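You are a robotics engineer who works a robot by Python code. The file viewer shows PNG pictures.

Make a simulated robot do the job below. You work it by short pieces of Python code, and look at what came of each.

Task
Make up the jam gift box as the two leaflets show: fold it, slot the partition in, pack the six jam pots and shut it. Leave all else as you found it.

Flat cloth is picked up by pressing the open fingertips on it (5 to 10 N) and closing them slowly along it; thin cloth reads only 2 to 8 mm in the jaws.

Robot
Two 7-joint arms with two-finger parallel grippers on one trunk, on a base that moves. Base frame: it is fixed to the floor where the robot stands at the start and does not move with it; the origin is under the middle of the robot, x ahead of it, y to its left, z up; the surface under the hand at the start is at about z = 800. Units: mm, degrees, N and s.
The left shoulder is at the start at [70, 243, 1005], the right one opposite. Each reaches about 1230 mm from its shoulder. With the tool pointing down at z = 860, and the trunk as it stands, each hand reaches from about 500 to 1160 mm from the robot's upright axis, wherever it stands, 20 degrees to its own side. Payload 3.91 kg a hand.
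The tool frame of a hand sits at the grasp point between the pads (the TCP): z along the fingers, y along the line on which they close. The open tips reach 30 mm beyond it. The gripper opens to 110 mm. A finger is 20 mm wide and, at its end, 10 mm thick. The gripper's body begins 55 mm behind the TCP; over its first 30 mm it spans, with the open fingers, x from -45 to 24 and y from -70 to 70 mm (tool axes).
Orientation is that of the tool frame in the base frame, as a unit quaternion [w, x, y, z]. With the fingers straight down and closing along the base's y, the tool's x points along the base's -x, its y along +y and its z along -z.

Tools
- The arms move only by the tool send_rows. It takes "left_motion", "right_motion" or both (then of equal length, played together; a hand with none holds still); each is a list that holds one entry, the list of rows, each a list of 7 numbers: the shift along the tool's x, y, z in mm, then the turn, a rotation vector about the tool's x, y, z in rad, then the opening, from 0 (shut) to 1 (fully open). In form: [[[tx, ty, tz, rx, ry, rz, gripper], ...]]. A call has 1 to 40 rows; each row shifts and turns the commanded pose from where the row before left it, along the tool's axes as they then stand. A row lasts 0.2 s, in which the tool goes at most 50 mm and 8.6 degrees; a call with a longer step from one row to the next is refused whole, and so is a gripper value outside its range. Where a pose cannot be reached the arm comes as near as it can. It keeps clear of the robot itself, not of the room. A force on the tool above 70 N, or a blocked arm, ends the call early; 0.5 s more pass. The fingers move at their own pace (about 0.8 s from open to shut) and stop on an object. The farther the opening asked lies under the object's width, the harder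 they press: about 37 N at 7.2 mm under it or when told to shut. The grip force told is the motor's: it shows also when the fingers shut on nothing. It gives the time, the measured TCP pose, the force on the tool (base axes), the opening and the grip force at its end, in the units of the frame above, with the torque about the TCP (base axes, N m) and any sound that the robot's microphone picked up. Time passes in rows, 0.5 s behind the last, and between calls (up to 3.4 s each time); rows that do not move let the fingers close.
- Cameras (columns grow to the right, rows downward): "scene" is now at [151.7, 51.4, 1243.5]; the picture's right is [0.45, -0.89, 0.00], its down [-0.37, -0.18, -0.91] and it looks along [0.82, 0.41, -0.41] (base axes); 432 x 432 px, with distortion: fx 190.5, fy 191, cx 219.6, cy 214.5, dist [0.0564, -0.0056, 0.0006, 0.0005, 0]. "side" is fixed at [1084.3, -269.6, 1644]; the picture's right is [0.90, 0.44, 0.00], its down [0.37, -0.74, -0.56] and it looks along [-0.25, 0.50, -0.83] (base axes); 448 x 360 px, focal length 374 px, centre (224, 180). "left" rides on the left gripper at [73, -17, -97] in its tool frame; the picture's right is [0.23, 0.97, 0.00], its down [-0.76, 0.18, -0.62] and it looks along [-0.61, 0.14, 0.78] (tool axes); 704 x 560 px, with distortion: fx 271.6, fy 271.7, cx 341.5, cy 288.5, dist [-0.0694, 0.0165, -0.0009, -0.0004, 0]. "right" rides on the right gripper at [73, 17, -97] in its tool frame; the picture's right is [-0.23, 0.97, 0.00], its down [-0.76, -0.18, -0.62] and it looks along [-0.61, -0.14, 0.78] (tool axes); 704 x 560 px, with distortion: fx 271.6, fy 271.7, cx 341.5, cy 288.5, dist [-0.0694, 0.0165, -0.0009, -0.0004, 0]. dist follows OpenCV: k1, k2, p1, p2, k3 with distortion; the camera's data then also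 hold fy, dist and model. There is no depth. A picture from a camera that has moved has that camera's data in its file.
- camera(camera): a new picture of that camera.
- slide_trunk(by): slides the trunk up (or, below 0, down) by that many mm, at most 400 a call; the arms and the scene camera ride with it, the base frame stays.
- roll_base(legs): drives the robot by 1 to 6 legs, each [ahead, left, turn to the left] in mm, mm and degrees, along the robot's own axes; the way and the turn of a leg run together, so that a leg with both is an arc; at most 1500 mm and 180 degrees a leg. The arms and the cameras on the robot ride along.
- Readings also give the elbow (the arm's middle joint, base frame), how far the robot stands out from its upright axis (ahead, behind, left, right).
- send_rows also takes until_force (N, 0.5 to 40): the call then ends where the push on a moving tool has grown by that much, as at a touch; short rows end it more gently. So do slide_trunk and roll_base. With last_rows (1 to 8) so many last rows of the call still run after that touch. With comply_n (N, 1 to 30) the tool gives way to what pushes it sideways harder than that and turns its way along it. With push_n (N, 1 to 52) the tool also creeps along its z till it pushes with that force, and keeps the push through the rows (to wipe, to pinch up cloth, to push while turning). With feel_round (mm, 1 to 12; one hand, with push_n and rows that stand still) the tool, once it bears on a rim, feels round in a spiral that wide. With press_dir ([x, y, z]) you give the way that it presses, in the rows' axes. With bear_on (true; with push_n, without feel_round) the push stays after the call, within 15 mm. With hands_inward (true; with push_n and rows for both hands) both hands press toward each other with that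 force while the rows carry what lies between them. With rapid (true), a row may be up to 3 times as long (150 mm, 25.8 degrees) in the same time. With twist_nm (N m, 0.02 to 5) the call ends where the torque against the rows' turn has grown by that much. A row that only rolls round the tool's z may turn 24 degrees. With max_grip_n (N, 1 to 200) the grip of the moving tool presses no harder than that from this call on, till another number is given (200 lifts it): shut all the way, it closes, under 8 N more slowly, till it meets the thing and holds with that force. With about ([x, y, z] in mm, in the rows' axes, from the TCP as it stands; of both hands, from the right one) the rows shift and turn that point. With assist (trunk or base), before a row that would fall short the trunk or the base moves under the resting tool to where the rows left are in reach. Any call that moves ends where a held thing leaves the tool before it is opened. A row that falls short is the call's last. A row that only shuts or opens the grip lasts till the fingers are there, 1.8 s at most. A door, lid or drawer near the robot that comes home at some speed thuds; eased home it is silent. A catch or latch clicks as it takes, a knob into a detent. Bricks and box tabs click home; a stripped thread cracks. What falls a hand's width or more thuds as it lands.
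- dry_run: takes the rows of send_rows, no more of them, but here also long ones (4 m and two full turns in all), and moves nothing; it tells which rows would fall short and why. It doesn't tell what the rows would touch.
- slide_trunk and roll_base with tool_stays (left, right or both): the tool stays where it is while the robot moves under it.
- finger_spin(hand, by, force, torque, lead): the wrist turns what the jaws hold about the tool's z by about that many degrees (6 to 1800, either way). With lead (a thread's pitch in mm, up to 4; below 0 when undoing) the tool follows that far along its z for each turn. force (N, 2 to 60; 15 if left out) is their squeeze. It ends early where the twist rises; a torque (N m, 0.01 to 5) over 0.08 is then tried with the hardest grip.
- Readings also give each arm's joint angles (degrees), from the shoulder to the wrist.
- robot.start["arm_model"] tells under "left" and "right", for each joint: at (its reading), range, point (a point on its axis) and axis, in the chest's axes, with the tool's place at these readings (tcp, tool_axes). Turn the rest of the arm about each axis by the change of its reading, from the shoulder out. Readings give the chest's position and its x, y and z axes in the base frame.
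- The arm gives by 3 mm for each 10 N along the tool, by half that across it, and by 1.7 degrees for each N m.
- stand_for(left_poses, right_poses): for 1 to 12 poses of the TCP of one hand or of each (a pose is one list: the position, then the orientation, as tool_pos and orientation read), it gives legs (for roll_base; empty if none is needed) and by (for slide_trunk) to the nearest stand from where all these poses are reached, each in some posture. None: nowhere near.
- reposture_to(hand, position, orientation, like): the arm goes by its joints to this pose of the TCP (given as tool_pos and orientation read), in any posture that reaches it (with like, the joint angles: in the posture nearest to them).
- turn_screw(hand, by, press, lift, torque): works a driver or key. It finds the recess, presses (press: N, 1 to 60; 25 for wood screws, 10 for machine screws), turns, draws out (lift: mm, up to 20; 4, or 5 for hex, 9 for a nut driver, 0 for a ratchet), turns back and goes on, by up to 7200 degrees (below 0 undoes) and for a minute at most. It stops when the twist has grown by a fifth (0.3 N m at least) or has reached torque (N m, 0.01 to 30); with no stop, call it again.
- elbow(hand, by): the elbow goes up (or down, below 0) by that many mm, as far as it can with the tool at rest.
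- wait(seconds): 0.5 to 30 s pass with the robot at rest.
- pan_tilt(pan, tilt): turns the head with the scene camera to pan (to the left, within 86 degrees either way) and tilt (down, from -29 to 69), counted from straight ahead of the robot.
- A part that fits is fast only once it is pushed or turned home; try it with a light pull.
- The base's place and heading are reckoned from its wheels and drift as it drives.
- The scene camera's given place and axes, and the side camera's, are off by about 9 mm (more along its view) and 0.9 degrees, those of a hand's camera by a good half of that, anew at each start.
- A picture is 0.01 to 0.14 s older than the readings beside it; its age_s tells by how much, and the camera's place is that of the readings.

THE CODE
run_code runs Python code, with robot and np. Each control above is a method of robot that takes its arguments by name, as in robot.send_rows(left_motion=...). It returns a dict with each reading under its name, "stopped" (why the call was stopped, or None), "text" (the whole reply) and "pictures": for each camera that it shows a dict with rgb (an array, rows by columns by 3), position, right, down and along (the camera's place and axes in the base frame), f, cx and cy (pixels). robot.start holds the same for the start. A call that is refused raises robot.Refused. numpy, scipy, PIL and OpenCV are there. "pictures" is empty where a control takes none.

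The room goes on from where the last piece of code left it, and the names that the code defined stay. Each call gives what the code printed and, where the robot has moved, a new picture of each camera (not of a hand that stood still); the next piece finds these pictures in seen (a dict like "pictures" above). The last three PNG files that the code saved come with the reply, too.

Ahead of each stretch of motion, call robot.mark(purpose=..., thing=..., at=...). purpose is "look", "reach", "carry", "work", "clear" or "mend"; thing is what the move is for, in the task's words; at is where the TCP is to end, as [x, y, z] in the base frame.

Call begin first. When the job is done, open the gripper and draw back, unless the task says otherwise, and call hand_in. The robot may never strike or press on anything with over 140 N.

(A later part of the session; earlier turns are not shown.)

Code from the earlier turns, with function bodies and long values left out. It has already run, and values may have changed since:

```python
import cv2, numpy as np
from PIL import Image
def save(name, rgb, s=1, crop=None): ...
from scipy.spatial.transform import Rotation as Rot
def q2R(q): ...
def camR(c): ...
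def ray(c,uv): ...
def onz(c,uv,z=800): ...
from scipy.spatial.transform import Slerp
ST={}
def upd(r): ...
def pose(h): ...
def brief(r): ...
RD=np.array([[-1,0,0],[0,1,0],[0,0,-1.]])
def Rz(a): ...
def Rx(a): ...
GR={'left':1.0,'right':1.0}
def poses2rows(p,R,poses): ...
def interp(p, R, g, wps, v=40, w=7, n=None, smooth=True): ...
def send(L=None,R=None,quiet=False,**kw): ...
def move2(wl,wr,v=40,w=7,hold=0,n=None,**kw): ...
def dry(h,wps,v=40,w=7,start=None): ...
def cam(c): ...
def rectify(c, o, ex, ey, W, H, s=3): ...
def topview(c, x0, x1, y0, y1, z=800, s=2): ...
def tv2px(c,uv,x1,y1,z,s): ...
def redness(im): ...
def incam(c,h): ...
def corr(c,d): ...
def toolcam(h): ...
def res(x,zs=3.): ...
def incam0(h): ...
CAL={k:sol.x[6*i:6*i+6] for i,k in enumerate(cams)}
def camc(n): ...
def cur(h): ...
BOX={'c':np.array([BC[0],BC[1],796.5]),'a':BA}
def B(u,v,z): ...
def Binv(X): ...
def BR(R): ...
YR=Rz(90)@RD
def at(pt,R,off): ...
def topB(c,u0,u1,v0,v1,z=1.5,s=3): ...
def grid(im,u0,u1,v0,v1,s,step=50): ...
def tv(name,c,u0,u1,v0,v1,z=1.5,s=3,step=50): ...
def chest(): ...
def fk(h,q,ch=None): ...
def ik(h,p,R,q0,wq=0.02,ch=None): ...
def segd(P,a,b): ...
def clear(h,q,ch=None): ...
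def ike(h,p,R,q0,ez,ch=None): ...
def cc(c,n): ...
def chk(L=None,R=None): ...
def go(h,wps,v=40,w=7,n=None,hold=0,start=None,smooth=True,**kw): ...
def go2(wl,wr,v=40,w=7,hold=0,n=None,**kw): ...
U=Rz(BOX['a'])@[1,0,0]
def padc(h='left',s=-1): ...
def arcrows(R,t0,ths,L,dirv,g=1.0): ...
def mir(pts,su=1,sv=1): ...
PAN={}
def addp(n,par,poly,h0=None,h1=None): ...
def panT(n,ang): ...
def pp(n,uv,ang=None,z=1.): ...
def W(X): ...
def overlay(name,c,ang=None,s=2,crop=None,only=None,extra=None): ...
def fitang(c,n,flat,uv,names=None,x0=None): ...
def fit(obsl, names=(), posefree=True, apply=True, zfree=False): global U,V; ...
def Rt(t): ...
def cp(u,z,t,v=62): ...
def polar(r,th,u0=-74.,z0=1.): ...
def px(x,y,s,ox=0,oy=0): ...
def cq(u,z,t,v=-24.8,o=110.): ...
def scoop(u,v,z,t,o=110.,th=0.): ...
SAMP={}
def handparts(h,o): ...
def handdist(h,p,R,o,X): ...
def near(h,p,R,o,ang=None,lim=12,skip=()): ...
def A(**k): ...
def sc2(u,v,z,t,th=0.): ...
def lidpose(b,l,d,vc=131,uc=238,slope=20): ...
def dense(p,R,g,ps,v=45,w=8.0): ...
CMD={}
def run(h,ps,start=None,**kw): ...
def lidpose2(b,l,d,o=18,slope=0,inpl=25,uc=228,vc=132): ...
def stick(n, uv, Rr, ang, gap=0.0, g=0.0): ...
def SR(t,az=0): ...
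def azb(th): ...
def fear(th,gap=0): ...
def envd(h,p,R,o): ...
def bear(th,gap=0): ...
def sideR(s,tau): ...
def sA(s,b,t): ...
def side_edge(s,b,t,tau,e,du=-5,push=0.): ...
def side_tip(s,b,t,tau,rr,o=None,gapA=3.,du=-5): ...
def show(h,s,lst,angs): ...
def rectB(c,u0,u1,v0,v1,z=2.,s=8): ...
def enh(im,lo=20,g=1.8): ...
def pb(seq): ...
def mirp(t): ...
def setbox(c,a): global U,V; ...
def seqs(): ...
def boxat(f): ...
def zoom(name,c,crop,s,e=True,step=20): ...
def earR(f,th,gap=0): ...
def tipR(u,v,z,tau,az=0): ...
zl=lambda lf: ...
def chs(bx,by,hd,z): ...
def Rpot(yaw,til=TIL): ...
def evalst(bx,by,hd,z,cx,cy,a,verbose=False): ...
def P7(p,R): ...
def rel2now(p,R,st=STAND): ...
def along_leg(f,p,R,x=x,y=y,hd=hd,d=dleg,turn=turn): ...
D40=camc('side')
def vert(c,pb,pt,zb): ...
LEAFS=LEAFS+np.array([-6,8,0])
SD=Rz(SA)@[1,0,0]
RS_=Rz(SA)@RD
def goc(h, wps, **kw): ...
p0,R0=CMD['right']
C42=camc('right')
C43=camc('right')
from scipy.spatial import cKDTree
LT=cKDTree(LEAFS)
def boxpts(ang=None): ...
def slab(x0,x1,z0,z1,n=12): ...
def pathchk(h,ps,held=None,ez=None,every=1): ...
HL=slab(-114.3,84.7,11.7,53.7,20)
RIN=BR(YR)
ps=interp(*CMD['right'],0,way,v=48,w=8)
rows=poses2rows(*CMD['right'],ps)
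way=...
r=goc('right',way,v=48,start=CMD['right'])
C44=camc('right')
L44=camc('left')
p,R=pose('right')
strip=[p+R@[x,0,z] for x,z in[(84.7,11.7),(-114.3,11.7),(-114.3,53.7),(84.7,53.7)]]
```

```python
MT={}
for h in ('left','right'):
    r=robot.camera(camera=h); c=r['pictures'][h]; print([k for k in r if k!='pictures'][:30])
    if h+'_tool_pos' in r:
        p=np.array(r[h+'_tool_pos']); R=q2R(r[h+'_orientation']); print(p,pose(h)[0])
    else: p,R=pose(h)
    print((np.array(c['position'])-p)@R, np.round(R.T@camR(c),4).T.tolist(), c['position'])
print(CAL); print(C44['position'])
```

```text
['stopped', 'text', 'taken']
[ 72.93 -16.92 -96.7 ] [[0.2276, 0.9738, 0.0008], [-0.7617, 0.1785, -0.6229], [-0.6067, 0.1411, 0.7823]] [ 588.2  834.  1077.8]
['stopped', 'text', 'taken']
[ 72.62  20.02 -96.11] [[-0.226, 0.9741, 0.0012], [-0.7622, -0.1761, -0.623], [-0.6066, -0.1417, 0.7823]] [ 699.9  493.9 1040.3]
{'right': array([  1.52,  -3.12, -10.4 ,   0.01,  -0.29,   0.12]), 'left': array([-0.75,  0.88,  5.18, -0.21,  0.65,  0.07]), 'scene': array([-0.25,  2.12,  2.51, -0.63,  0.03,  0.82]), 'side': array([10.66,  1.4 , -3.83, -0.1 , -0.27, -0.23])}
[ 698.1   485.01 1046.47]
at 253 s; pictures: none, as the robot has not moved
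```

```python
MR={'left':np.array([[0.2265,0.9740,0.0],[-0.7620,0.1772,-0.6229],[-0.6067,0.1411,0.7823]]).T,'right':np.array([[-0.2265,0.9740,0.0],[-0.7620,-0.1772,-0.6229],[-0.6067,-0.1411,0.7823]]).T}
for h in MR:
    u_,s_,vt=np.linalg.svd(MR[h]); MR[h]=u_@vt
MP={'left':np.array([73,-17,-97.]),'right':np.array([73,17,-97.])}
def camh(h):
    c=cam(h); R=camR(c)@MR[h].T; p=np.array(c['position'])-R@MP[h]
    c2=corr(c,CAL[h]); c2['tcp']=p; c2['Rt']=R; return c2
C44=camh('right'); print(C44['tcp'],pose('right')[0],CMD['right'][0],Binv(C44['tcp']))
p,R=C44['tcp'],C44['Rt']; strip=[p+R@[x,0,z] for x,z in[(84.7,11.7),(-114.3,11.7),(-114.3,53.7),(84.7,53.7)]]
tips=[[p+R@[x,y,z] for x,y,z in [(10,s*1,30),(10,s*11,30),(10,s*11,0),(10,s*1,0)]] for s in (1,-1)]
overlay('a.png',C44,s=4,extra=[strip]+tips,only=[],crop=(250,70,420,300))
a=zoom(None,C44,(150,70,240,130),8,step=10); b=zoom(None,C44,(390,0,480,60),8,step=10); c=zoom(None,C44,(380,275,470,335),8,step=10); d=zoom(None,C44,(400,190,490,250),8,step=10)
Image.fromarray(np.vstack([np.hstack([a,b]),np.hstack([c,d])])).save('b.png')
```

```text
[702.33 569.09 943.52] [705.3 569.3 944.4] [702.58 571.29 946.  ] [ -6.68 -17.11 142.52]
at 253 s; pictures: a.png, b.png
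```

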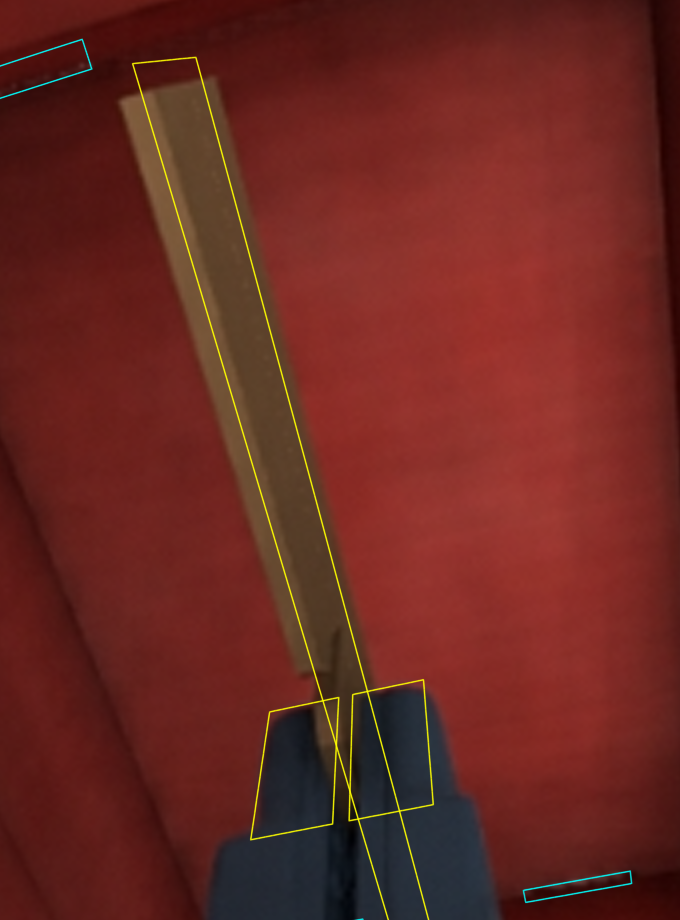

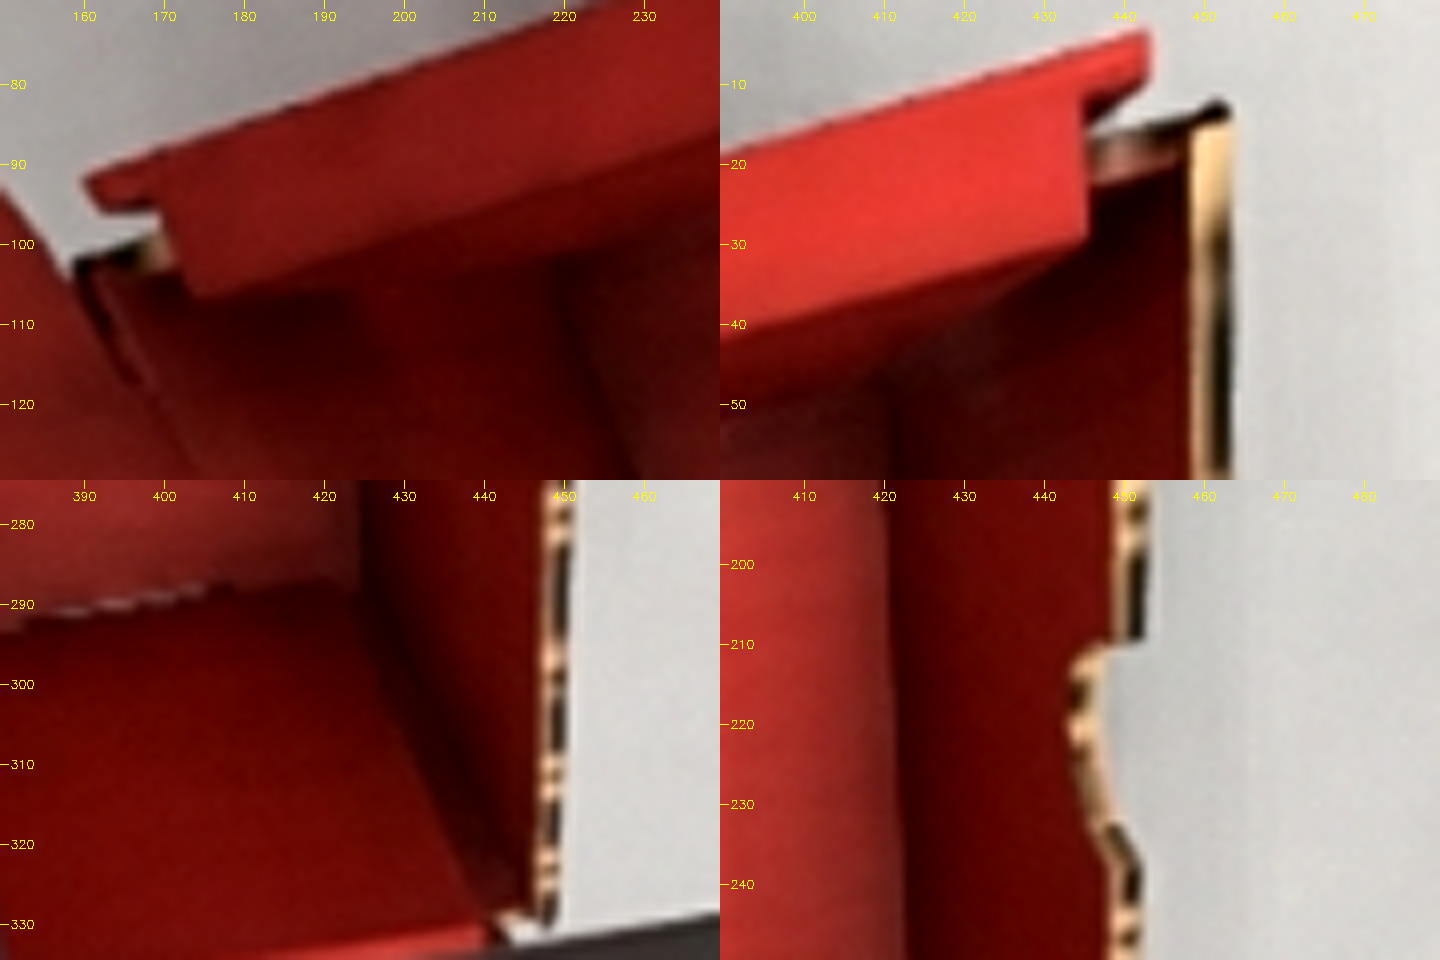

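```python
obs=[(C44,'outR',(75,-185),(161.5,94)),(C44,'outR',(-75,-185),(442.5,6)),(C44,'front',(-142,-113),(451,15)),(C44,'front',(-142,113),(448,329)),(C44,'front',(-142,-12),(450.5,210)),(C44,'back',(143,-113),(160,103)),
(C44,'inL',(-69,259),(421,288)),(C44,'inL',(-39.5,262),(397,290))]
fit(obs,['front','back','outR'],apply=False,zfree=True)
fit(obs,['front','back'])
print(BOX,Binv(C44['tcp']),np.round(Rz(BOX['a']).T@C44['Rt'],3))
overlay('a.png',C44,s=2,only=['base','front','back','lid','outL','outR','inL','inR','dustR'],crop=(100,0,520,350))
```

```text
shift [-3.7  -0.3  -0.51 -1.06] {'front': 85.5, 'back': 86.1, 'outR': 89.4} res [0.4 0.2 0.2 1.6 0.6 0.4 1.  1.1]
shift [-3.69 -0.63 -0.49 -0.  ] {'front': 85.9, 'back': 86.7} res [0.9 1.1 1.4 2.3 0.3 0.4 1.1 1. ]
{'c': array([701.81, 586.55, 801.  ]), 'a': np.float64(10.892617161726683)} [ -2.79 -17.24 142.52] [[ 0.01 -1.    0.  ]
 [-1.   -0.01  0.  ]
 [-0.   -0.   -1.  ]]
at 253 s; pictures: a.png
```

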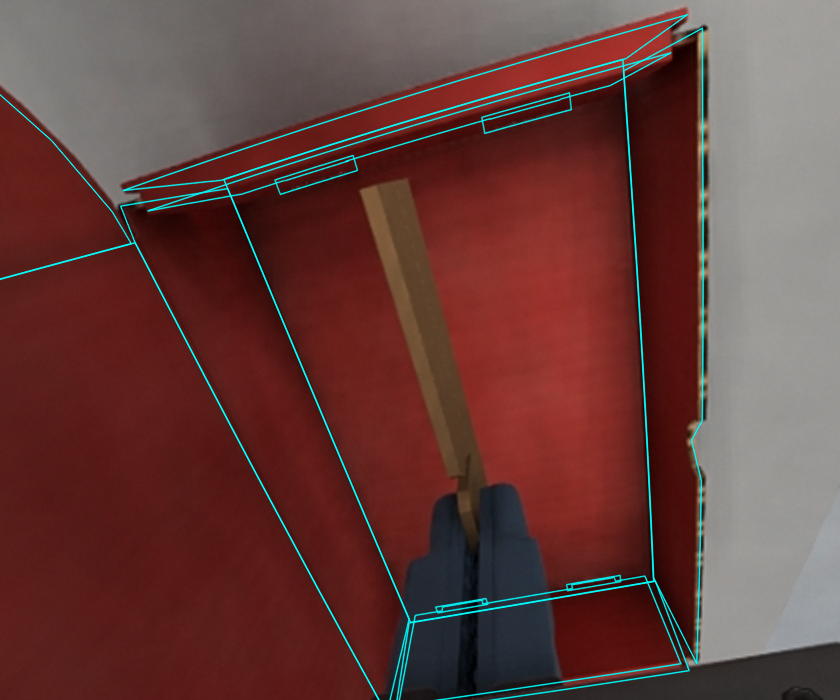

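```python
st=(C44['tcp'],C44['Rt']); RIN=BR(YR)
ps=[(B(u,-17.2,z),RIN,0.) for u,z in [(-2,134),(-1,116),(-0.5,96),(-0.5,78),(-0.5,66),(-0.5,61)]]
q=ST['right_joint angles']; q,e=ik('right',B(0,-17,55),RIN,q); print(clear('right',q))
r=run('right',ps,start=st)
r=run('right',[(B(-0.5,-17.2,z),RIN,0.) for z in (59,57.5,56,54.5,53,51.5)],start=CMD['right'],until_force=2.5)
C45=camh('right'); print(Binv(C45['tcp']))
overlay('a.png',C45,s=1.5,only=['base','front','back','lid','outL','outR','inL','inR','dustR'])
```

```text
{'upper': 48, 'fore': 8, 'hand': 253}
t=254.8 stopped=None
 left p=[624.2, 736.9, 1012.6] z=[0.066, -0.34, -0.938] y=[0.982, 0.189, 0.001] F=[-0.1, -0.5, -0.6] M=[0.01, -0.02, 0.0] open=27.0 gf=0.0 J=[77.7, 85.0, -108.9, 126.7, 85.6, -51.7, -49.9] el=[226.1, 1043.5, 1411.1]
 right p=[707.8, 570.3, 862.2] z=[-0.0, -0.01, -1.0] y=[-0.983, -0.186, 0.002] F=[1.2, -0.3, 0.3] M=[0.02, 0.01, 0.0] open=1.9 gf=27.9 J=[63.0, 4.4, -103.3, 92.2, 61.4, -77.4, 2.0] el=[774.0, 86.5, 1184.0]
 # right joints allow a turn about the tool's z of: [210.0, -180.0]
 # stops so far: 1, the hardest at 118 N
t=256.4 stopped=stopped in row 5 (right hand): the force on the tool changed by as much as was asked; the commanded pose now lies on the row's line, as far along as the tool got
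 left p=[624.2, 737.1, 1012.3] z=[0.066, -0.34, -0.938] y=[0.982, 0.189, 0.001] F=[0.3, 0.1, 0.7] M=[-0.01, 0.01, -0.03] open=27.0 gf=0.0 J=[77.7, 85.0, -108.9, 126.6, 85.6, -51.7, -49.9] el=[226.1, 1043.5, 1411.1]
 right p=[704.7, 570.4, 856.1] z=[-0.0, -0.01, -1.0] y=[-0.982, -0.189, 0.002] F=[0.7, 0.1, -0.6] M=[0.01, -0.01, -0.01] open=1.9 gf=28.3 J=[62.6, 4.3, -103.5, 91.8, 61.0, -77.1, 1.8] el=[770.1, 89.4, 1182.0]
 # right joints allow a turn about the tool's z of: [210.0, -180.0]
 # stops so far: 1, the hardest at 118 N
 # stopped in row 5 (right hand): the force on the tool changed by as much as was asked; the commanded pose now lies on the row's line, as far along as the tool got
[  0.45 -16.69  54.63]
at 256 s; pictures: scene, right, side, a.png
```

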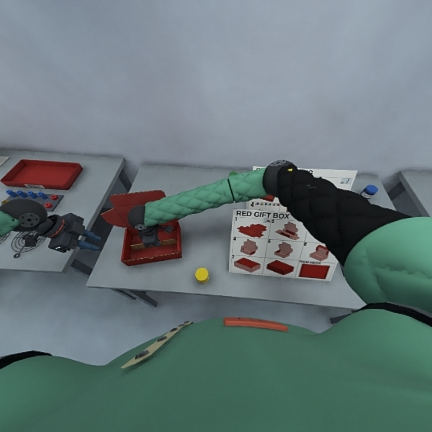

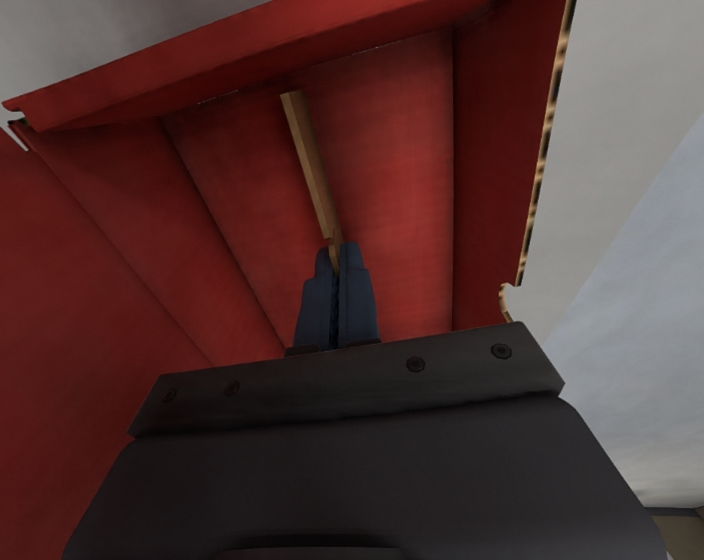

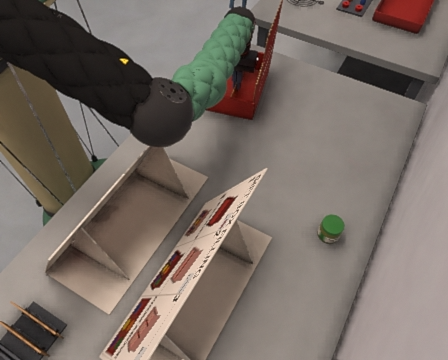

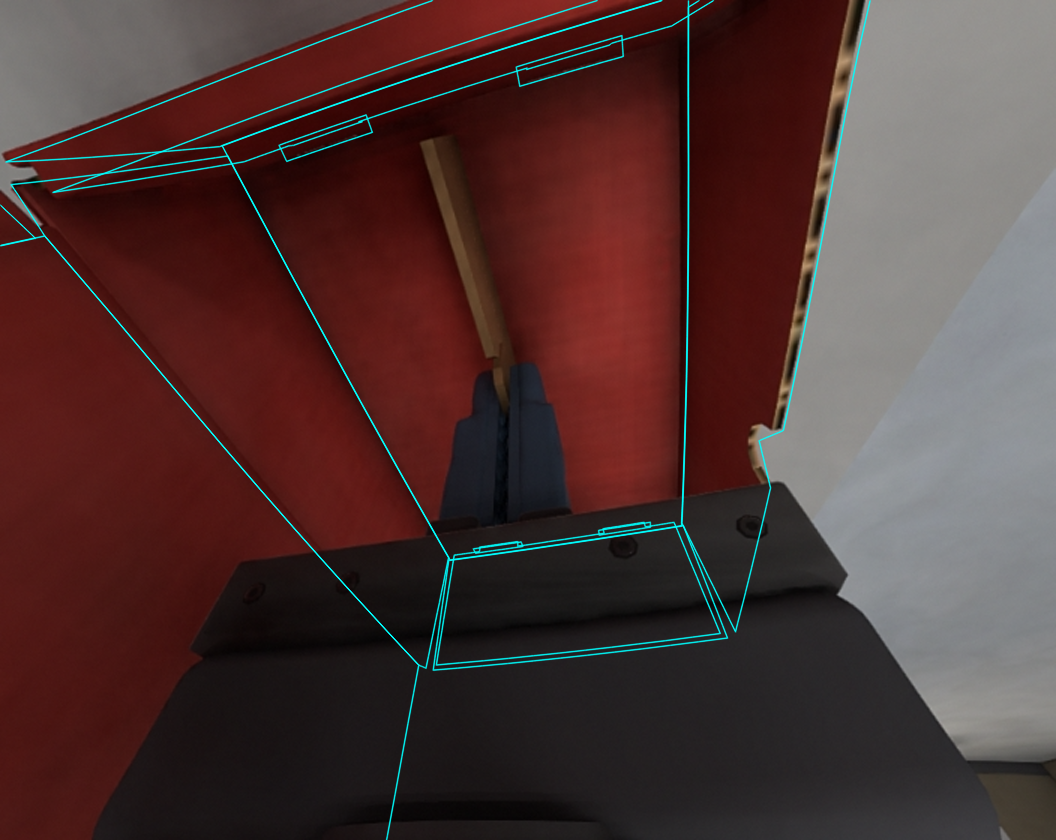

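```python
q=ST['right_joint angles']; print(clear('right',q)); print(np.round(fk('right',q)[2]))
D45=camc('side'); S45=camc('scene')
a=zoom(None,D40,(30,60,280,330),3); b=zoom(None,D45,(30,60,280,330),3); Image.fromarray(np.hstack([a,b])).save('a.png')
print(LEAFS[np.argsort(-LEAFS[:,2])[:60:6]].round())
```

```text
{'upper': 53, 'fore': 12, 'hand': 251}
[[ 290.  112. 1439.]
 [ 302.   26. 1439.]
 [ 446.   35. 1365.]
 [ 775.   91. 1182.]
 [ 774.  246. 1128.]
 [ 702.  569. 1051.]
 [ 702.  569.  996.]]
[[ 742.  240. 1071.]
 [ 736.  119. 1071.]
 [ 721. -182. 1071.]
 [ 728.  -41. 1071.]
 [ 957.  -63. 1071.]
 [ 966.   98. 1071.]
 [ 741.  220. 1071.]
 [ 963.   37. 1071.]
 [ 950.   18. 1050.]
 [ 710. -181. 1050.]]
at 256 s; pictures: a.png
```

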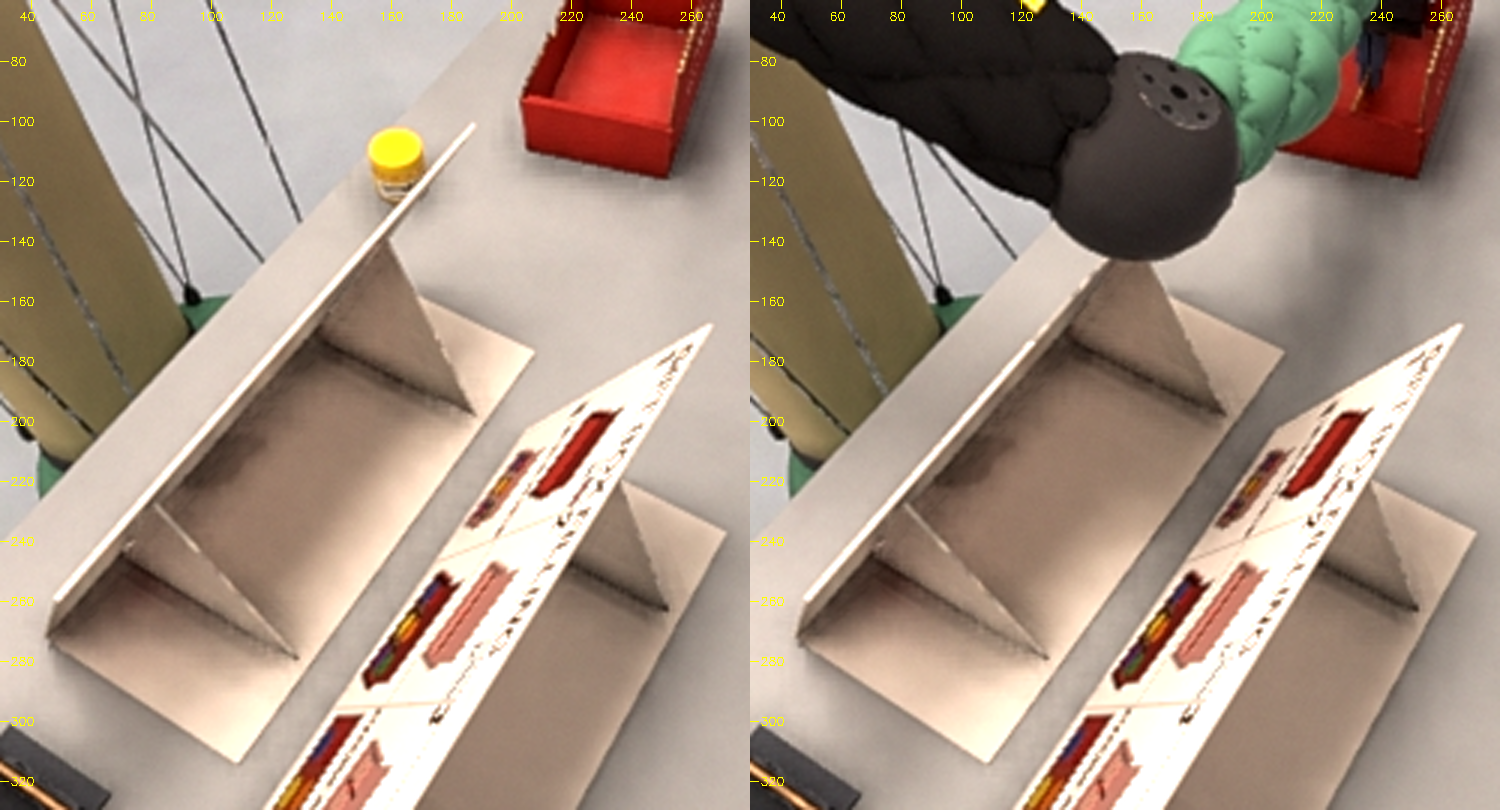

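```python
p0,R0=C45['tcp'],C45['Rt']
robot.mark(purpose='clear',thing='long partition strip',at=(p0+[0,0,60]).round().tolist())
r=send(R=[[0,0,0,0,0,0,g] for g in (0.03,0.06,0.09,0.12,0.15)])
C46=camh('right'); save('a.png',np.hstack([enh(C45['rgb'])[60:300,250:410],enh(C46['rgb'])[60:300,250:410]]),4)
```

```text
t=257.8 stopped=None
 left p=[624.1, 736.9, 1012.5] z=[0.066, -0.34, -0.938] y=[0.982, 0.189, 0.001] F=[0.0, 0.0, 0.5] M=[-0.02, -0.01, 0.0] open=27.0 gf=0.1 J=[77.7, 85.0, -108.9, 126.7, 85.6, -51.7, -49.9] el=[226.1, 1043.5, 1411.1]
 right p=[707.0, 569.4, 857.0] z=[-0.004, -0.002, -1.0] y=[-0.983, -0.186, 0.004] F=[0.2, 0.7, 0.4] M=[0.0, -0.01, 0.01] open=16.6 gf=0.0 J=[62.5, 4.6, -103.3, 91.8, 61.1, -76.9, 1.6] el=[769.6, 84.0, 1184.4]
 # left_mean force: [0.16, 0.13, 0.03]
 # right_mean force: [-0.21, -0.1, -0.06]
 # right joints allow a turn about the tool's z of: [210.0, -180.0]
 # stops so far: 1, the hardest at 118 N
at 258 s; pictures: scene, right, side, a.png
```

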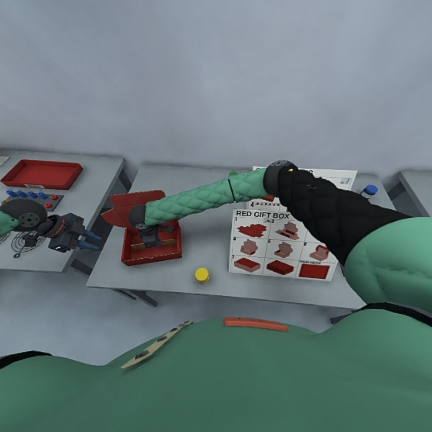

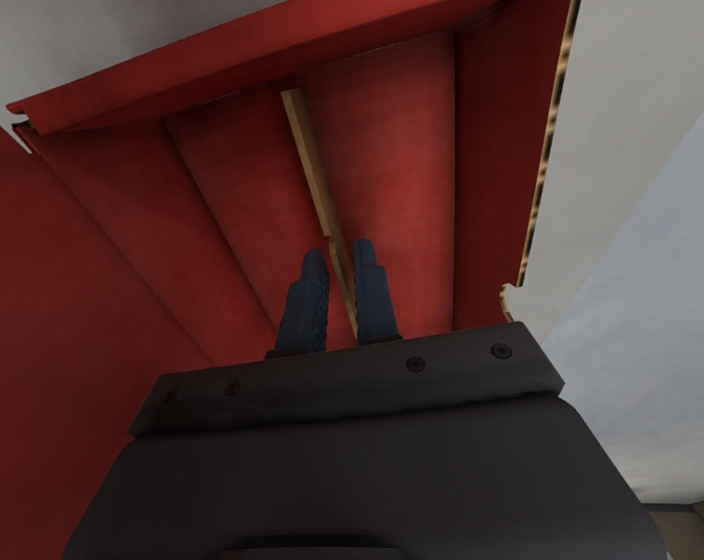

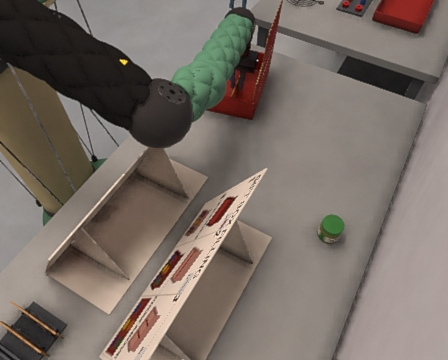

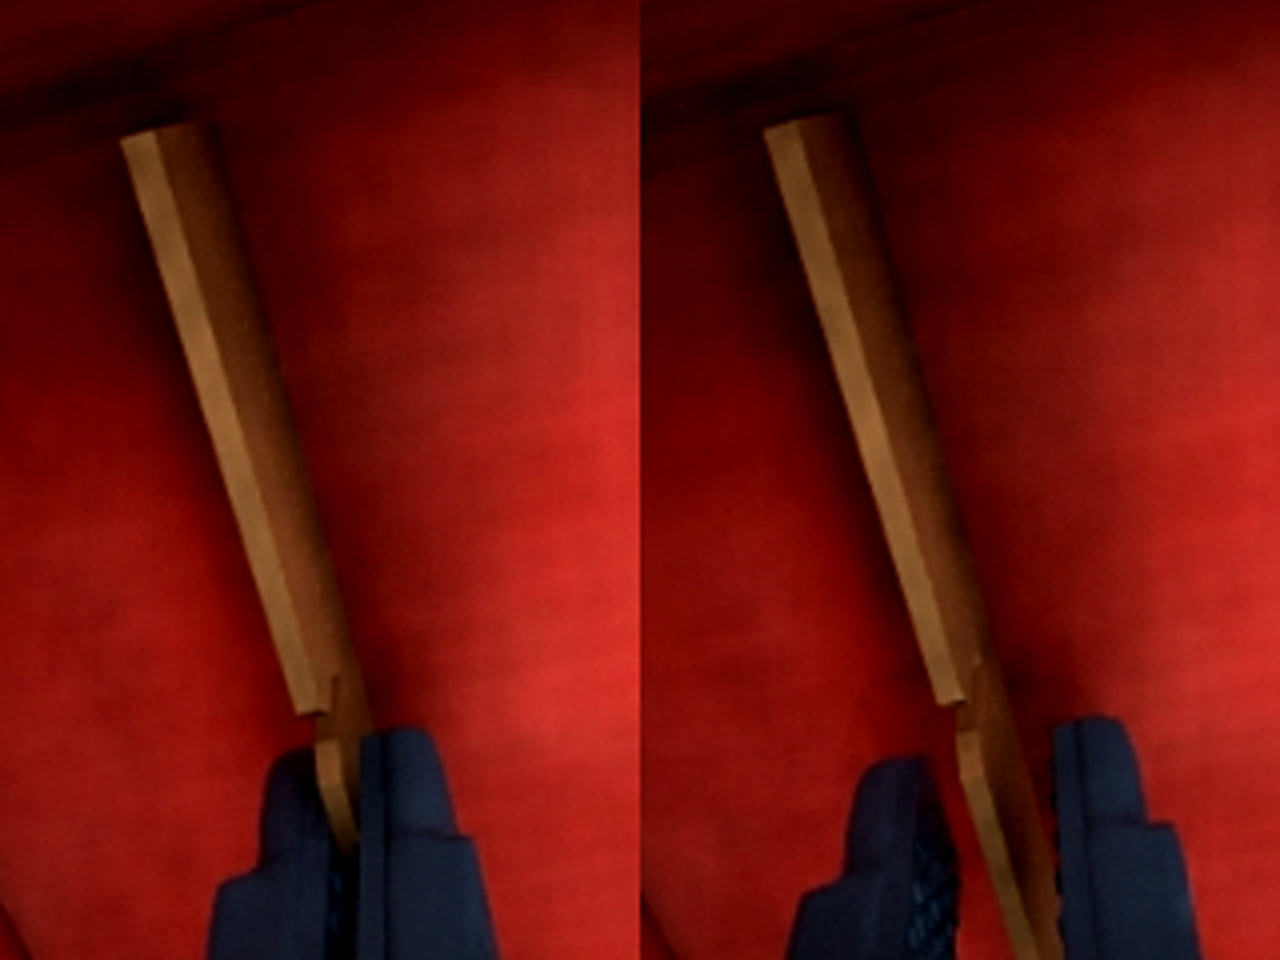

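```python
def gate(h,ps,held=None,lim=(15,8,8),q0=None,verbose=False):
    BP=boxpts(); BT=cKDTree(BP); q=ST[h+'_joint angles'] if q0 is None else q0; m=dict(heldL=999,heldB=999,handL=999,handB=999,arm=999)
    for p,R,g in ps:
        if held is not None:
            X=p+held@R.T; m['heldL']=min(m['heldL'],LT.query(X)[0].min()); m['heldB']=min(m['heldB'],BT.query(X)[0].min())
        o=max(g*110,0); m['handL']=min(m['handL'],min(handdist(h,p,R,o,LEAFS).values())); m['handB']=min(m['handB'],min(handdist(h,p,R,o,BP).values()))
        q,e=ik(h,p,R,q); c_=clear(h,q); m['arm']=min(m['arm'],c_['upper'],c_['fore'])
    m={k:round(float(v)) for k,v in m.items()}; print(len(ps),m,np.round(q)); return m
g2=np.r_[np.array([579.5,-300.3,0])[:2]+SD[:2]*44,857.]
p0,R0=C46['tcp'],C46['Rt']
way=[(p0+[0,0,50]-1*U,R0,0.15),(B(-14,-40,190),R0,0.2),(B(-14,-150,270),R0,0.2),(np.array([745,280,1135.]),Rz(92)@RS_,0.2),(np.array([780,40,1138.]),Rz(65)@RS_,0.2),(np.array([765,-140,1138.]),Rz(42)@RS_,0.2),(np.array([690,-290,1105.]),Rz(18)@RS_,0.2),(np.array([625,-303,985.]),Rz(2)@RS_,0.2),(np.r_[g2[:2],897],RS_,0.2)]
ps=interp(p0,R0,GR['right'],way,v=48,w=8); m=gate('right',ps)
if m['handL']>15 and m['arm']>5:
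    robot.mark(purpose='reach',thing='first short partition strip',at=g2.round().tolist())
    r=goc('right',way,v=48,start=(p0,R0))
    C47=camh('right'); zoom('a.png',C47,(250,60,470,350),3.3,step=10); S47=camc('scene'); zoom('b.png',S47,(100,200,200,275),9,step=10)
```

```text
29 {'heldL': 999, 'heldB': 999, 'handL': 24, 'handB': 6, 'arm': 20} [  64.   97. -114.  121.   62.  -47.   45.]
t=264.7 stopped=None
 left p=[625.2, 735.8, 1011.5] z=[0.064, -0.339, -0.938] y=[0.982, 0.189, -0.001] F=[0.4, 0.3, -0.2] M=[-0.01, 0.01, -0.05] open=27.0 gf=0.0 J=[81.6, 84.9, -112.8, 126.0, 86.8, -51.5, -50.9] el=[229.3, 1046.8, 1411.8]
 right p=[623.8, -300.0, 897.9] z=[0.002, 0.002, -1.0] y=[0.042, 0.999, 0.002] F=[-0.2, 1.8, -0.2] M=[-0.02, -0.03, -0.02] open=21.5 gf=0.1 J=[60.4, 97.7, -110.4, 121.7, 61.8, -46.5, 45.3] el=[339.2, -517.6, 1445.8]
 # right joints allow a turn about the tool's z of: [130.0, -220.0]
 # stops so far: 1, the hardest at 118 N
at 265 s; pictures: scene, right, side, a.png, b.png
```

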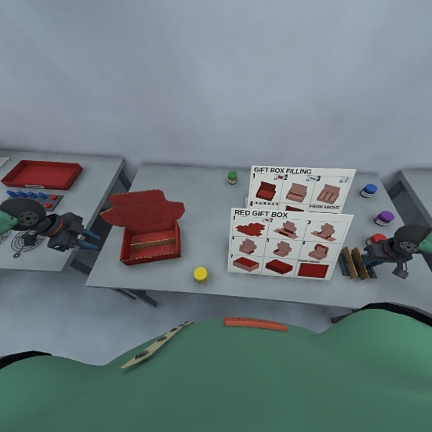

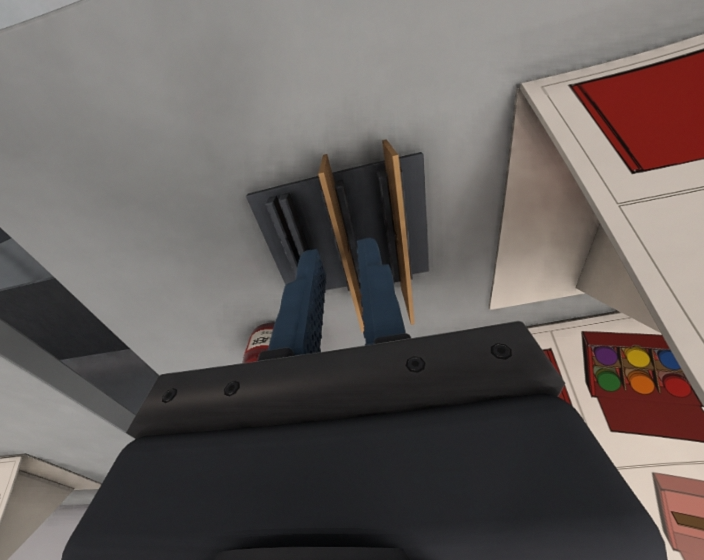

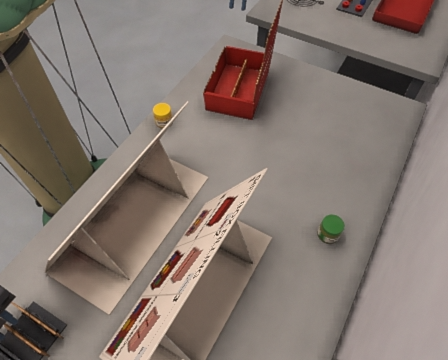

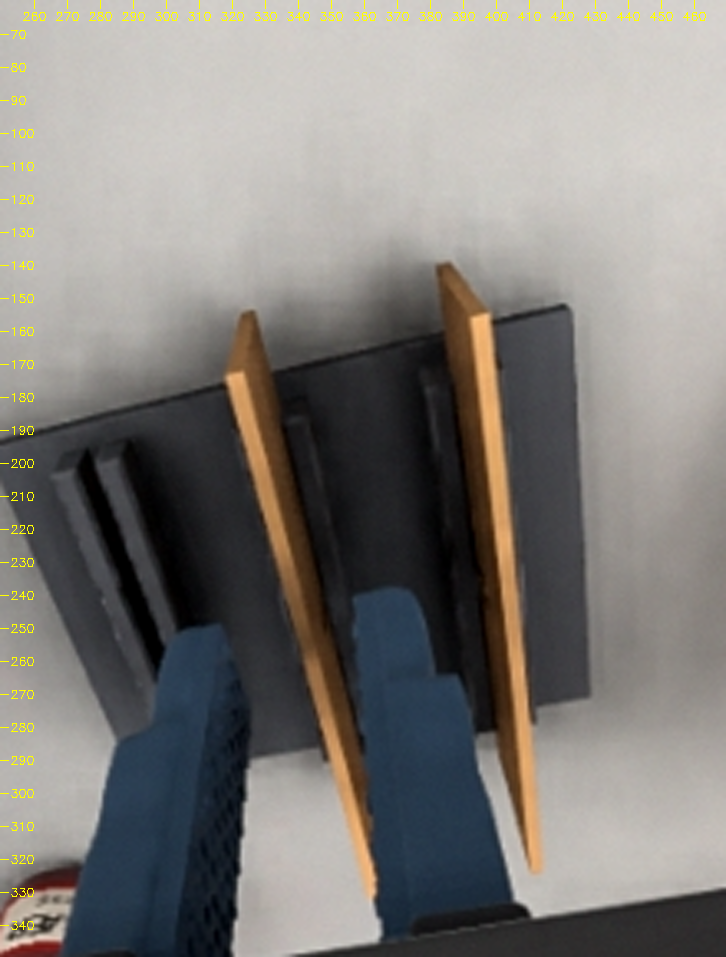

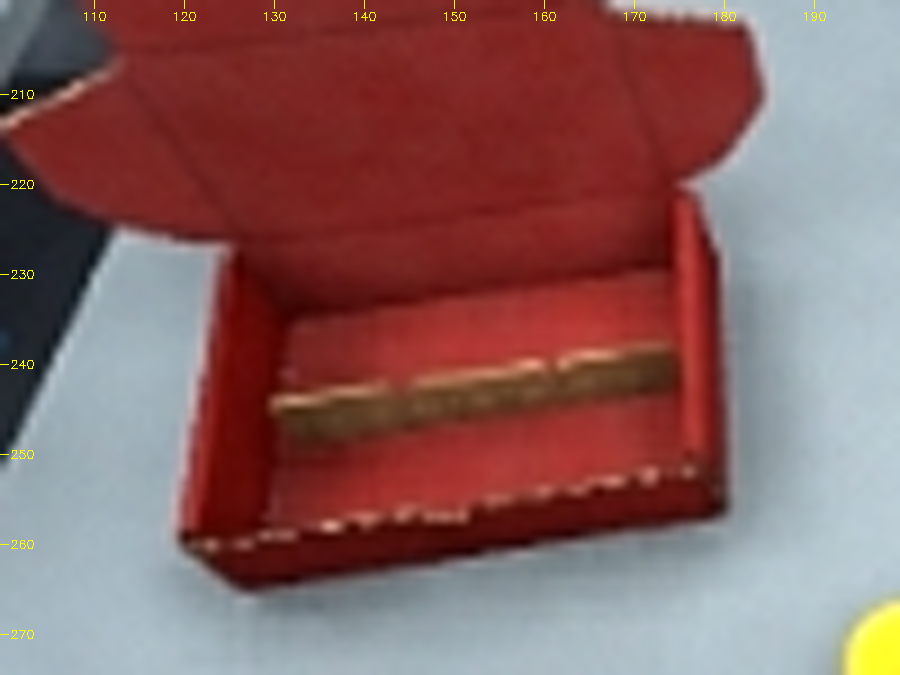

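```python
def tl(c,X): return (np.array(X)-c['tcp'])@c['Rt']
Xn=onz(C47,(320.8,172.5),846)[0]; Xf=onz(C47,(362.5,332),846)[0]; print(Xn,Xf,np.linalg.norm(Xf-Xn),tl(C47,Xn),tl(C47,Xf))
print(vert(C47,(325,154),(320.8,172.5),804.5))
X1n=onz(C47,(395,155),846)[0]; X1f=onz(C47,(411.7,324),846)[0]; print(X1n,X1f)
print('leaflet corner',onz(C47,(520,84),801)[0],onz(C47,(490,308),801)[0])
def pick_strip(c,Xn,Xf,depth=18.5):
    d=(Xf-Xn); d[2]=0; d/=np.linalg.norm(d); Rg=Rz(np.degrees(np.arctan2(d[1],d[0])))@RD; p0=c['tcp']
    g=Xn+d*((p0-Xn)@d); g[2]=846+30-depth; print('grip',g,'from near end',(g-Xn)@d)
    zs=np.linspace(p0[2],g[2],5)[1:]; zs=[p0[2]-10,g[2]+14,g[2]+4,g[2]]
    ps=[(np.r_[g[:2],z],Rg,o) for z,o in zip(zs,(.2,.18,.16,.12))]+[(g,Rg,0.)]*3
    r=run('right',ps,start=(p0,c['Rt']),max_grip_n=30); return r,g,Rg
r,g,Rg=pick_strip(C47,Xn,Xf)
C48=camh('right')
if r['right_opening']>1:
    robot.mark(purpose='carry',thing='first short partition strip into the box',at=B(-21,-36.5,55).round().tolist())
    r=run('right',[(g+[0,0,z],Rg,0.) for z in (4,14,30,50)],start=CMD['right'])
C49=camh('right'); save('a.png',np.hstack([enh(C48['rgb'])[100:370,250:450],enh(C49['rgb'])[100:370,250:450]]),3.5)
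```

```text
[ 579.83 -299.86  846.  ] [ 710.6  -306.65  846.  ] 130.94779544018846 [43.36 -0.6  51.2 ] [-87.58  -2.02  51.47]
(array([ 579.2 , -299.32,  804.5 ]), array([ 579.13, -299.45,  848.91]))
[ 581.77 -259.2   846.  ] [ 712.42 -265.74  846.  ]
leaflet corner [ 572.1  -172.89  801.  ] [ 761.4  -181.71  801.  ]
grip [ 623.02 -302.1   857.5 ] from near end 43.24208364278273
t=266.9 stopped=None
 left p=[624.8, 736.0, 1011.6] z=[0.064, -0.339, -0.938] y=[0.982, 0.189, -0.001] F=[-0.8, 0.1, 0.2] M=[0.02, 0.01, -0.01] open=27.0 gf=0.0 J=[81.6, 84.9, -112.8, 126.0, 86.7, -51.5, -50.9] el=[229.3, 1046.8, 1411.8]
 right p=[624.6, -301.2, 857.8] z=[0.0, 0.0, -1.0] y=[0.052, 0.999, 0.0] F=[-0.2, 2.9, 1.7] M=[0.12, -0.04, 0.11] open=2.0 gf=36.5 J=[58.1, 93.9, -112.0, 118.2, 58.8, -43.2, 49.1] el=[370.4, -516.3, 1426.5]
 # left_mean force: [-0.3, 0.07, 0.14]
 # right_mean force: [0.25, 2.38, 0.44]
 # right joints allow a turn about the tool's z of: [120.0, -220.0]
 # stops so far: 1, the hardest at 118 N
t=268.0 stopped=None
 left p=[623.7, 734.5, 1012.9] z=[0.064, -0.339, -0.938] y=[0.982, 0.189, -0.001] F=[-1.0, -0.7, -0.1] M=[0.0, 0.01, 0.02] open=27.0 gf=0.1 J=[81.6, 84.9, -112.8, 125.9, 86.8, -51.5, -50.9] el=[229.3, 1046.8, 1411.8]
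 right p=[625.1, -302.7, 906.4] z=[-0.0, -0.008, -1.0] y=[0.058, 0.998, -0.008] F=[0.3, -0.6, 0.7] M=[-0.02, 0.0, 0.04] open=2.0 gf=36.4 J=[58.9, 98.3, -108.2, 122.2, 62.1, -47.6, 46.0] el=[337.9, -517.7, 1450.3]
 # right joints allow a turn about the tool's z of: [130.0, -220.0]
 # stops so far: 1, the hardest at 118 N
at 268 s; pictures: scene, right, side, a.png
```

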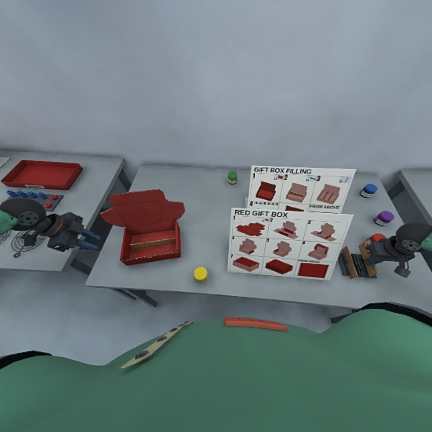

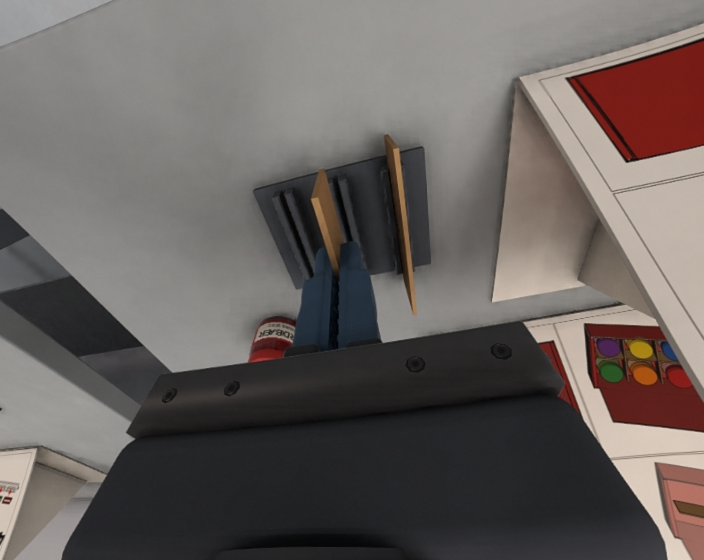

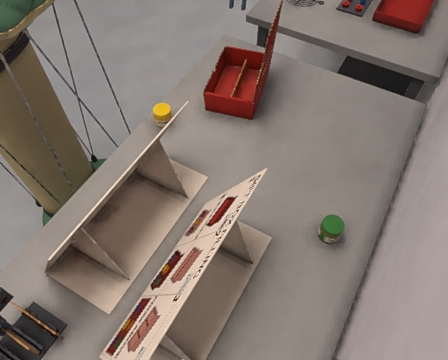

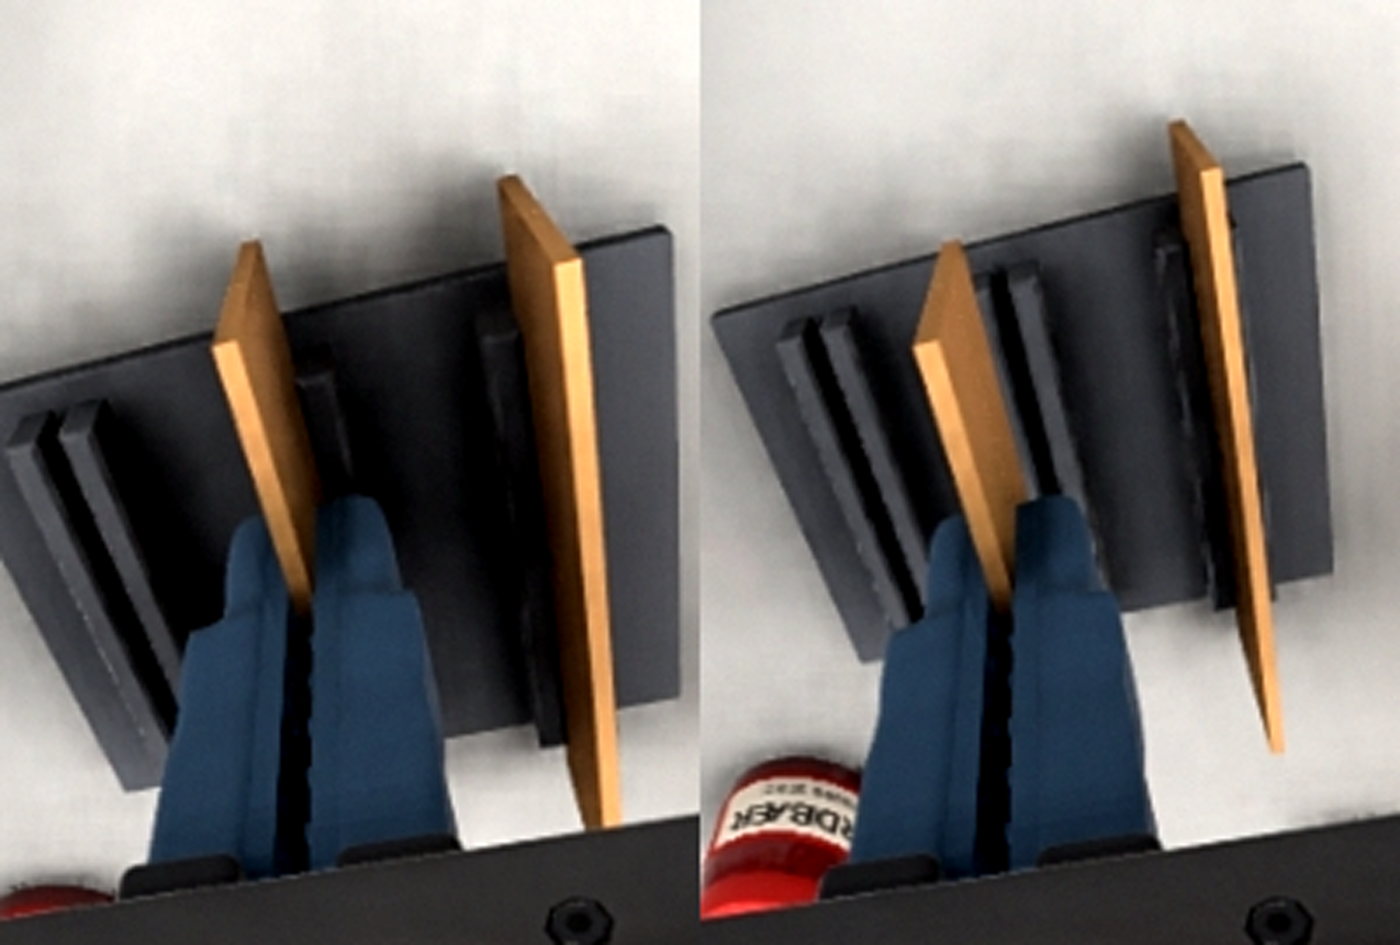

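```python
def intool(c,uv,z):
    o=(np.array(c['position'])-c['tcp'])@c['Rt']; d=ray(c,uv)[0]@c['Rt']; return o+d*(z-o[2])/d[2]
print(intool(C49,(314.5,198),11.5),intool(C49,(322,169.2),53.5))
HS=slab(-87.5,43.3,11.5,53.5,14); Rb=BR(RD)
def way_in(R0,R1,end,zc=1160.,p0=None):
    sl=Slerp([0,1],Rot.from_matrix(np.array([R0,R1]))); f=lambda t: sl(t).as_matrix()
    return [(np.array([p0[0]+6,p0[1]-4,1010.]),f(0.03),0),(np.array([690,-290,zc-24]),f(0.15),0),(np.array([770,-140,zc]),f(0.35),0),(np.array([785,40,zc]),f(0.6),0),(np.array([735,290,zc-3]),f(0.85),0)]+end
end=[(B(-45,-150,290),Rb,0),(B(-35,-55,195),Rb,0),(B(-24,-37,140),Rb,0),(B(-22.3,-36.5,110),Rb,0)]
way=way_in(CMD['right'][1],Rb,end,p0=CMD['right'][0])
ps=interp(*CMD['right'],0,way,v=48,w=8); m=gate('right',ps,HS)
if m['heldL']>15 and m['arm']>15 and m['heldB']>6 and m['handB']>8:
    r=goc('right',way,v=48,start=CMD['right'])
    C50=camh('right'); zoom('a.png',C50,(100,20,560,360),3)
    print(clear('right',ST['right_joint angles']))
```

```text
[43.54 -0.72 11.5 ] [44.34  0.22 53.5 ]
28 {'heldL': 32, 'heldB': 12, 'handL': 51, 'handB': 43, 'arm': 15} [ 61.   7. -98.  98.  60. -84.  93.]
at 268 s; pictures: none, as the robot has not moved
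```

```python
way=way_in(CMD['right'][1],Rb,end[:2],p0=CMD['right'][0])
ps=interp(*CMD['right'],0,way,v=48,w=8); m=gate('right',ps,HS)
r=goc('right',way,v=48,start=CMD['right'])
r=upd(robot.elbow(hand='right',by=110)); brief(r)
ps=interp(*CMD['right'],0,end[2:]+[(B(-22.3,-36.5,55),Rb,0)],v=40,w=8); m=gate('right',ps,HS)
if m['arm']>25:
    r=goc('right',end[2:],v=40,start=CMD['right'])
    C50=camh('right'); zoom('a.png',C50,(100,20,560,360),3)
    print(clear('right',ST['right_joint angles']),Binv(C50['tcp']))
```

```text
26 {'heldL': 32, 'heldB': 27, 'handL': 51, 'handB': 71, 'arm': 71} [ 65.  10. -95. 107.  65. -89.  96.]
t=274.2 stopped=None
 left p=[624.1, 736.7, 1012.6] z=[0.066, -0.34, -0.938] y=[0.982, 0.189, 0.001] F=[-0.4, -0.3, 1.2] M=[0.01, 0.0, -0.02] open=27.0 gf=0.1 J=[75.9, 85.1, -107.0, 126.6, 85.6, -51.9, -50.0] el=[223.1, 1042.2, 1407.7]
 right p=[684.2, 524.7, 991.6] z=[-0.001, -0.006, -1.0] y=[-0.179, 0.984, -0.006] F=[-0.3, 0.3, 0.0] M=[0.02, -0.02, 0.0] open=2.0 gf=37.1 J=[67.9, 10.2, -97.2, 107.8, 65.5, -86.7, 97.8] el=[798.1, 36.2, 1232.1]
 # right joints allow a turn about the tool's z of: [100.0, -270.0]
 # stops so far: 1, the hardest at 118 N
t=275.6 stopped=None
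 left p=[624.2, 736.2, 1012.7] z=[0.066, -0.34, -0.938] y=[0.982, 0.189, 0.001] F=[0.2, 0.2, 0.1] M=[-0.03, 0.01, 0.04] open=27.0 gf=0.0 J=[75.8, 85.1, -107.0, 126.6, 85.4, -51.8, -49.9] el=[227.2, 1044.2, 1412.4]
 right p=[683.9, 524.1, 992.7] z=[-0.001, -0.006, -1.0] y=[-0.179, 0.984, -0.006] F=[0.2, 0.9, -0.1] M=[-0.02, -0.01, -0.01] open=2.0 gf=37.1 J=[81.4, 7.0, -110.5, 107.9, 74.3, -72.8, 102.9] el=[828.0, 68.8, 1346.8]
 # stops so far: 1, the hardest at 118 N
6 {'heldL': 279, 'heldB': 1, 'handL': 219, 'handB': 24, 'arm': 62} [  72.    3. -116.   95.   68.  -66.   99.]
t=277.1 stopped=None
 left p=[624.1, 736.4, 1012.8] z=[0.066, -0.34, -0.938] y=[0.982, 0.189, 0.001] F=[-0.4, -0.1, 0.0] M=[-0.01, -0.03, -0.01] open=27.0 gf=0.1 J=[75.8, 85.1, -107.0, 126.6, 85.4, -51.8, -49.9] el=[223.8, 1043.6, 1410.8]
 right p=[694.7, 545.7, 906.3] z=[-0.001, -0.006, -1.0] y=[-0.179, 0.984, -0.006] F=[-0.3, 1.1, -1.3] M=[0.01, 0.02, -0.01] open=2.0 gf=36.8 J=[76.0, 3.9, -113.8, 99.5, 70.5, -68.9, 100.2] el=[816.3, 94.0, 1294.4]
 # right joints allow a turn about the tool's z of: [120.0, -270.0]
 # stops so far: 1, the hardest at 118 N
{'upper': 173, 'fore': 99, 'hand': 227} [-15.58 -38.96 105.4 ]
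at 277 s; pictures: scene, right, side, a.png
```

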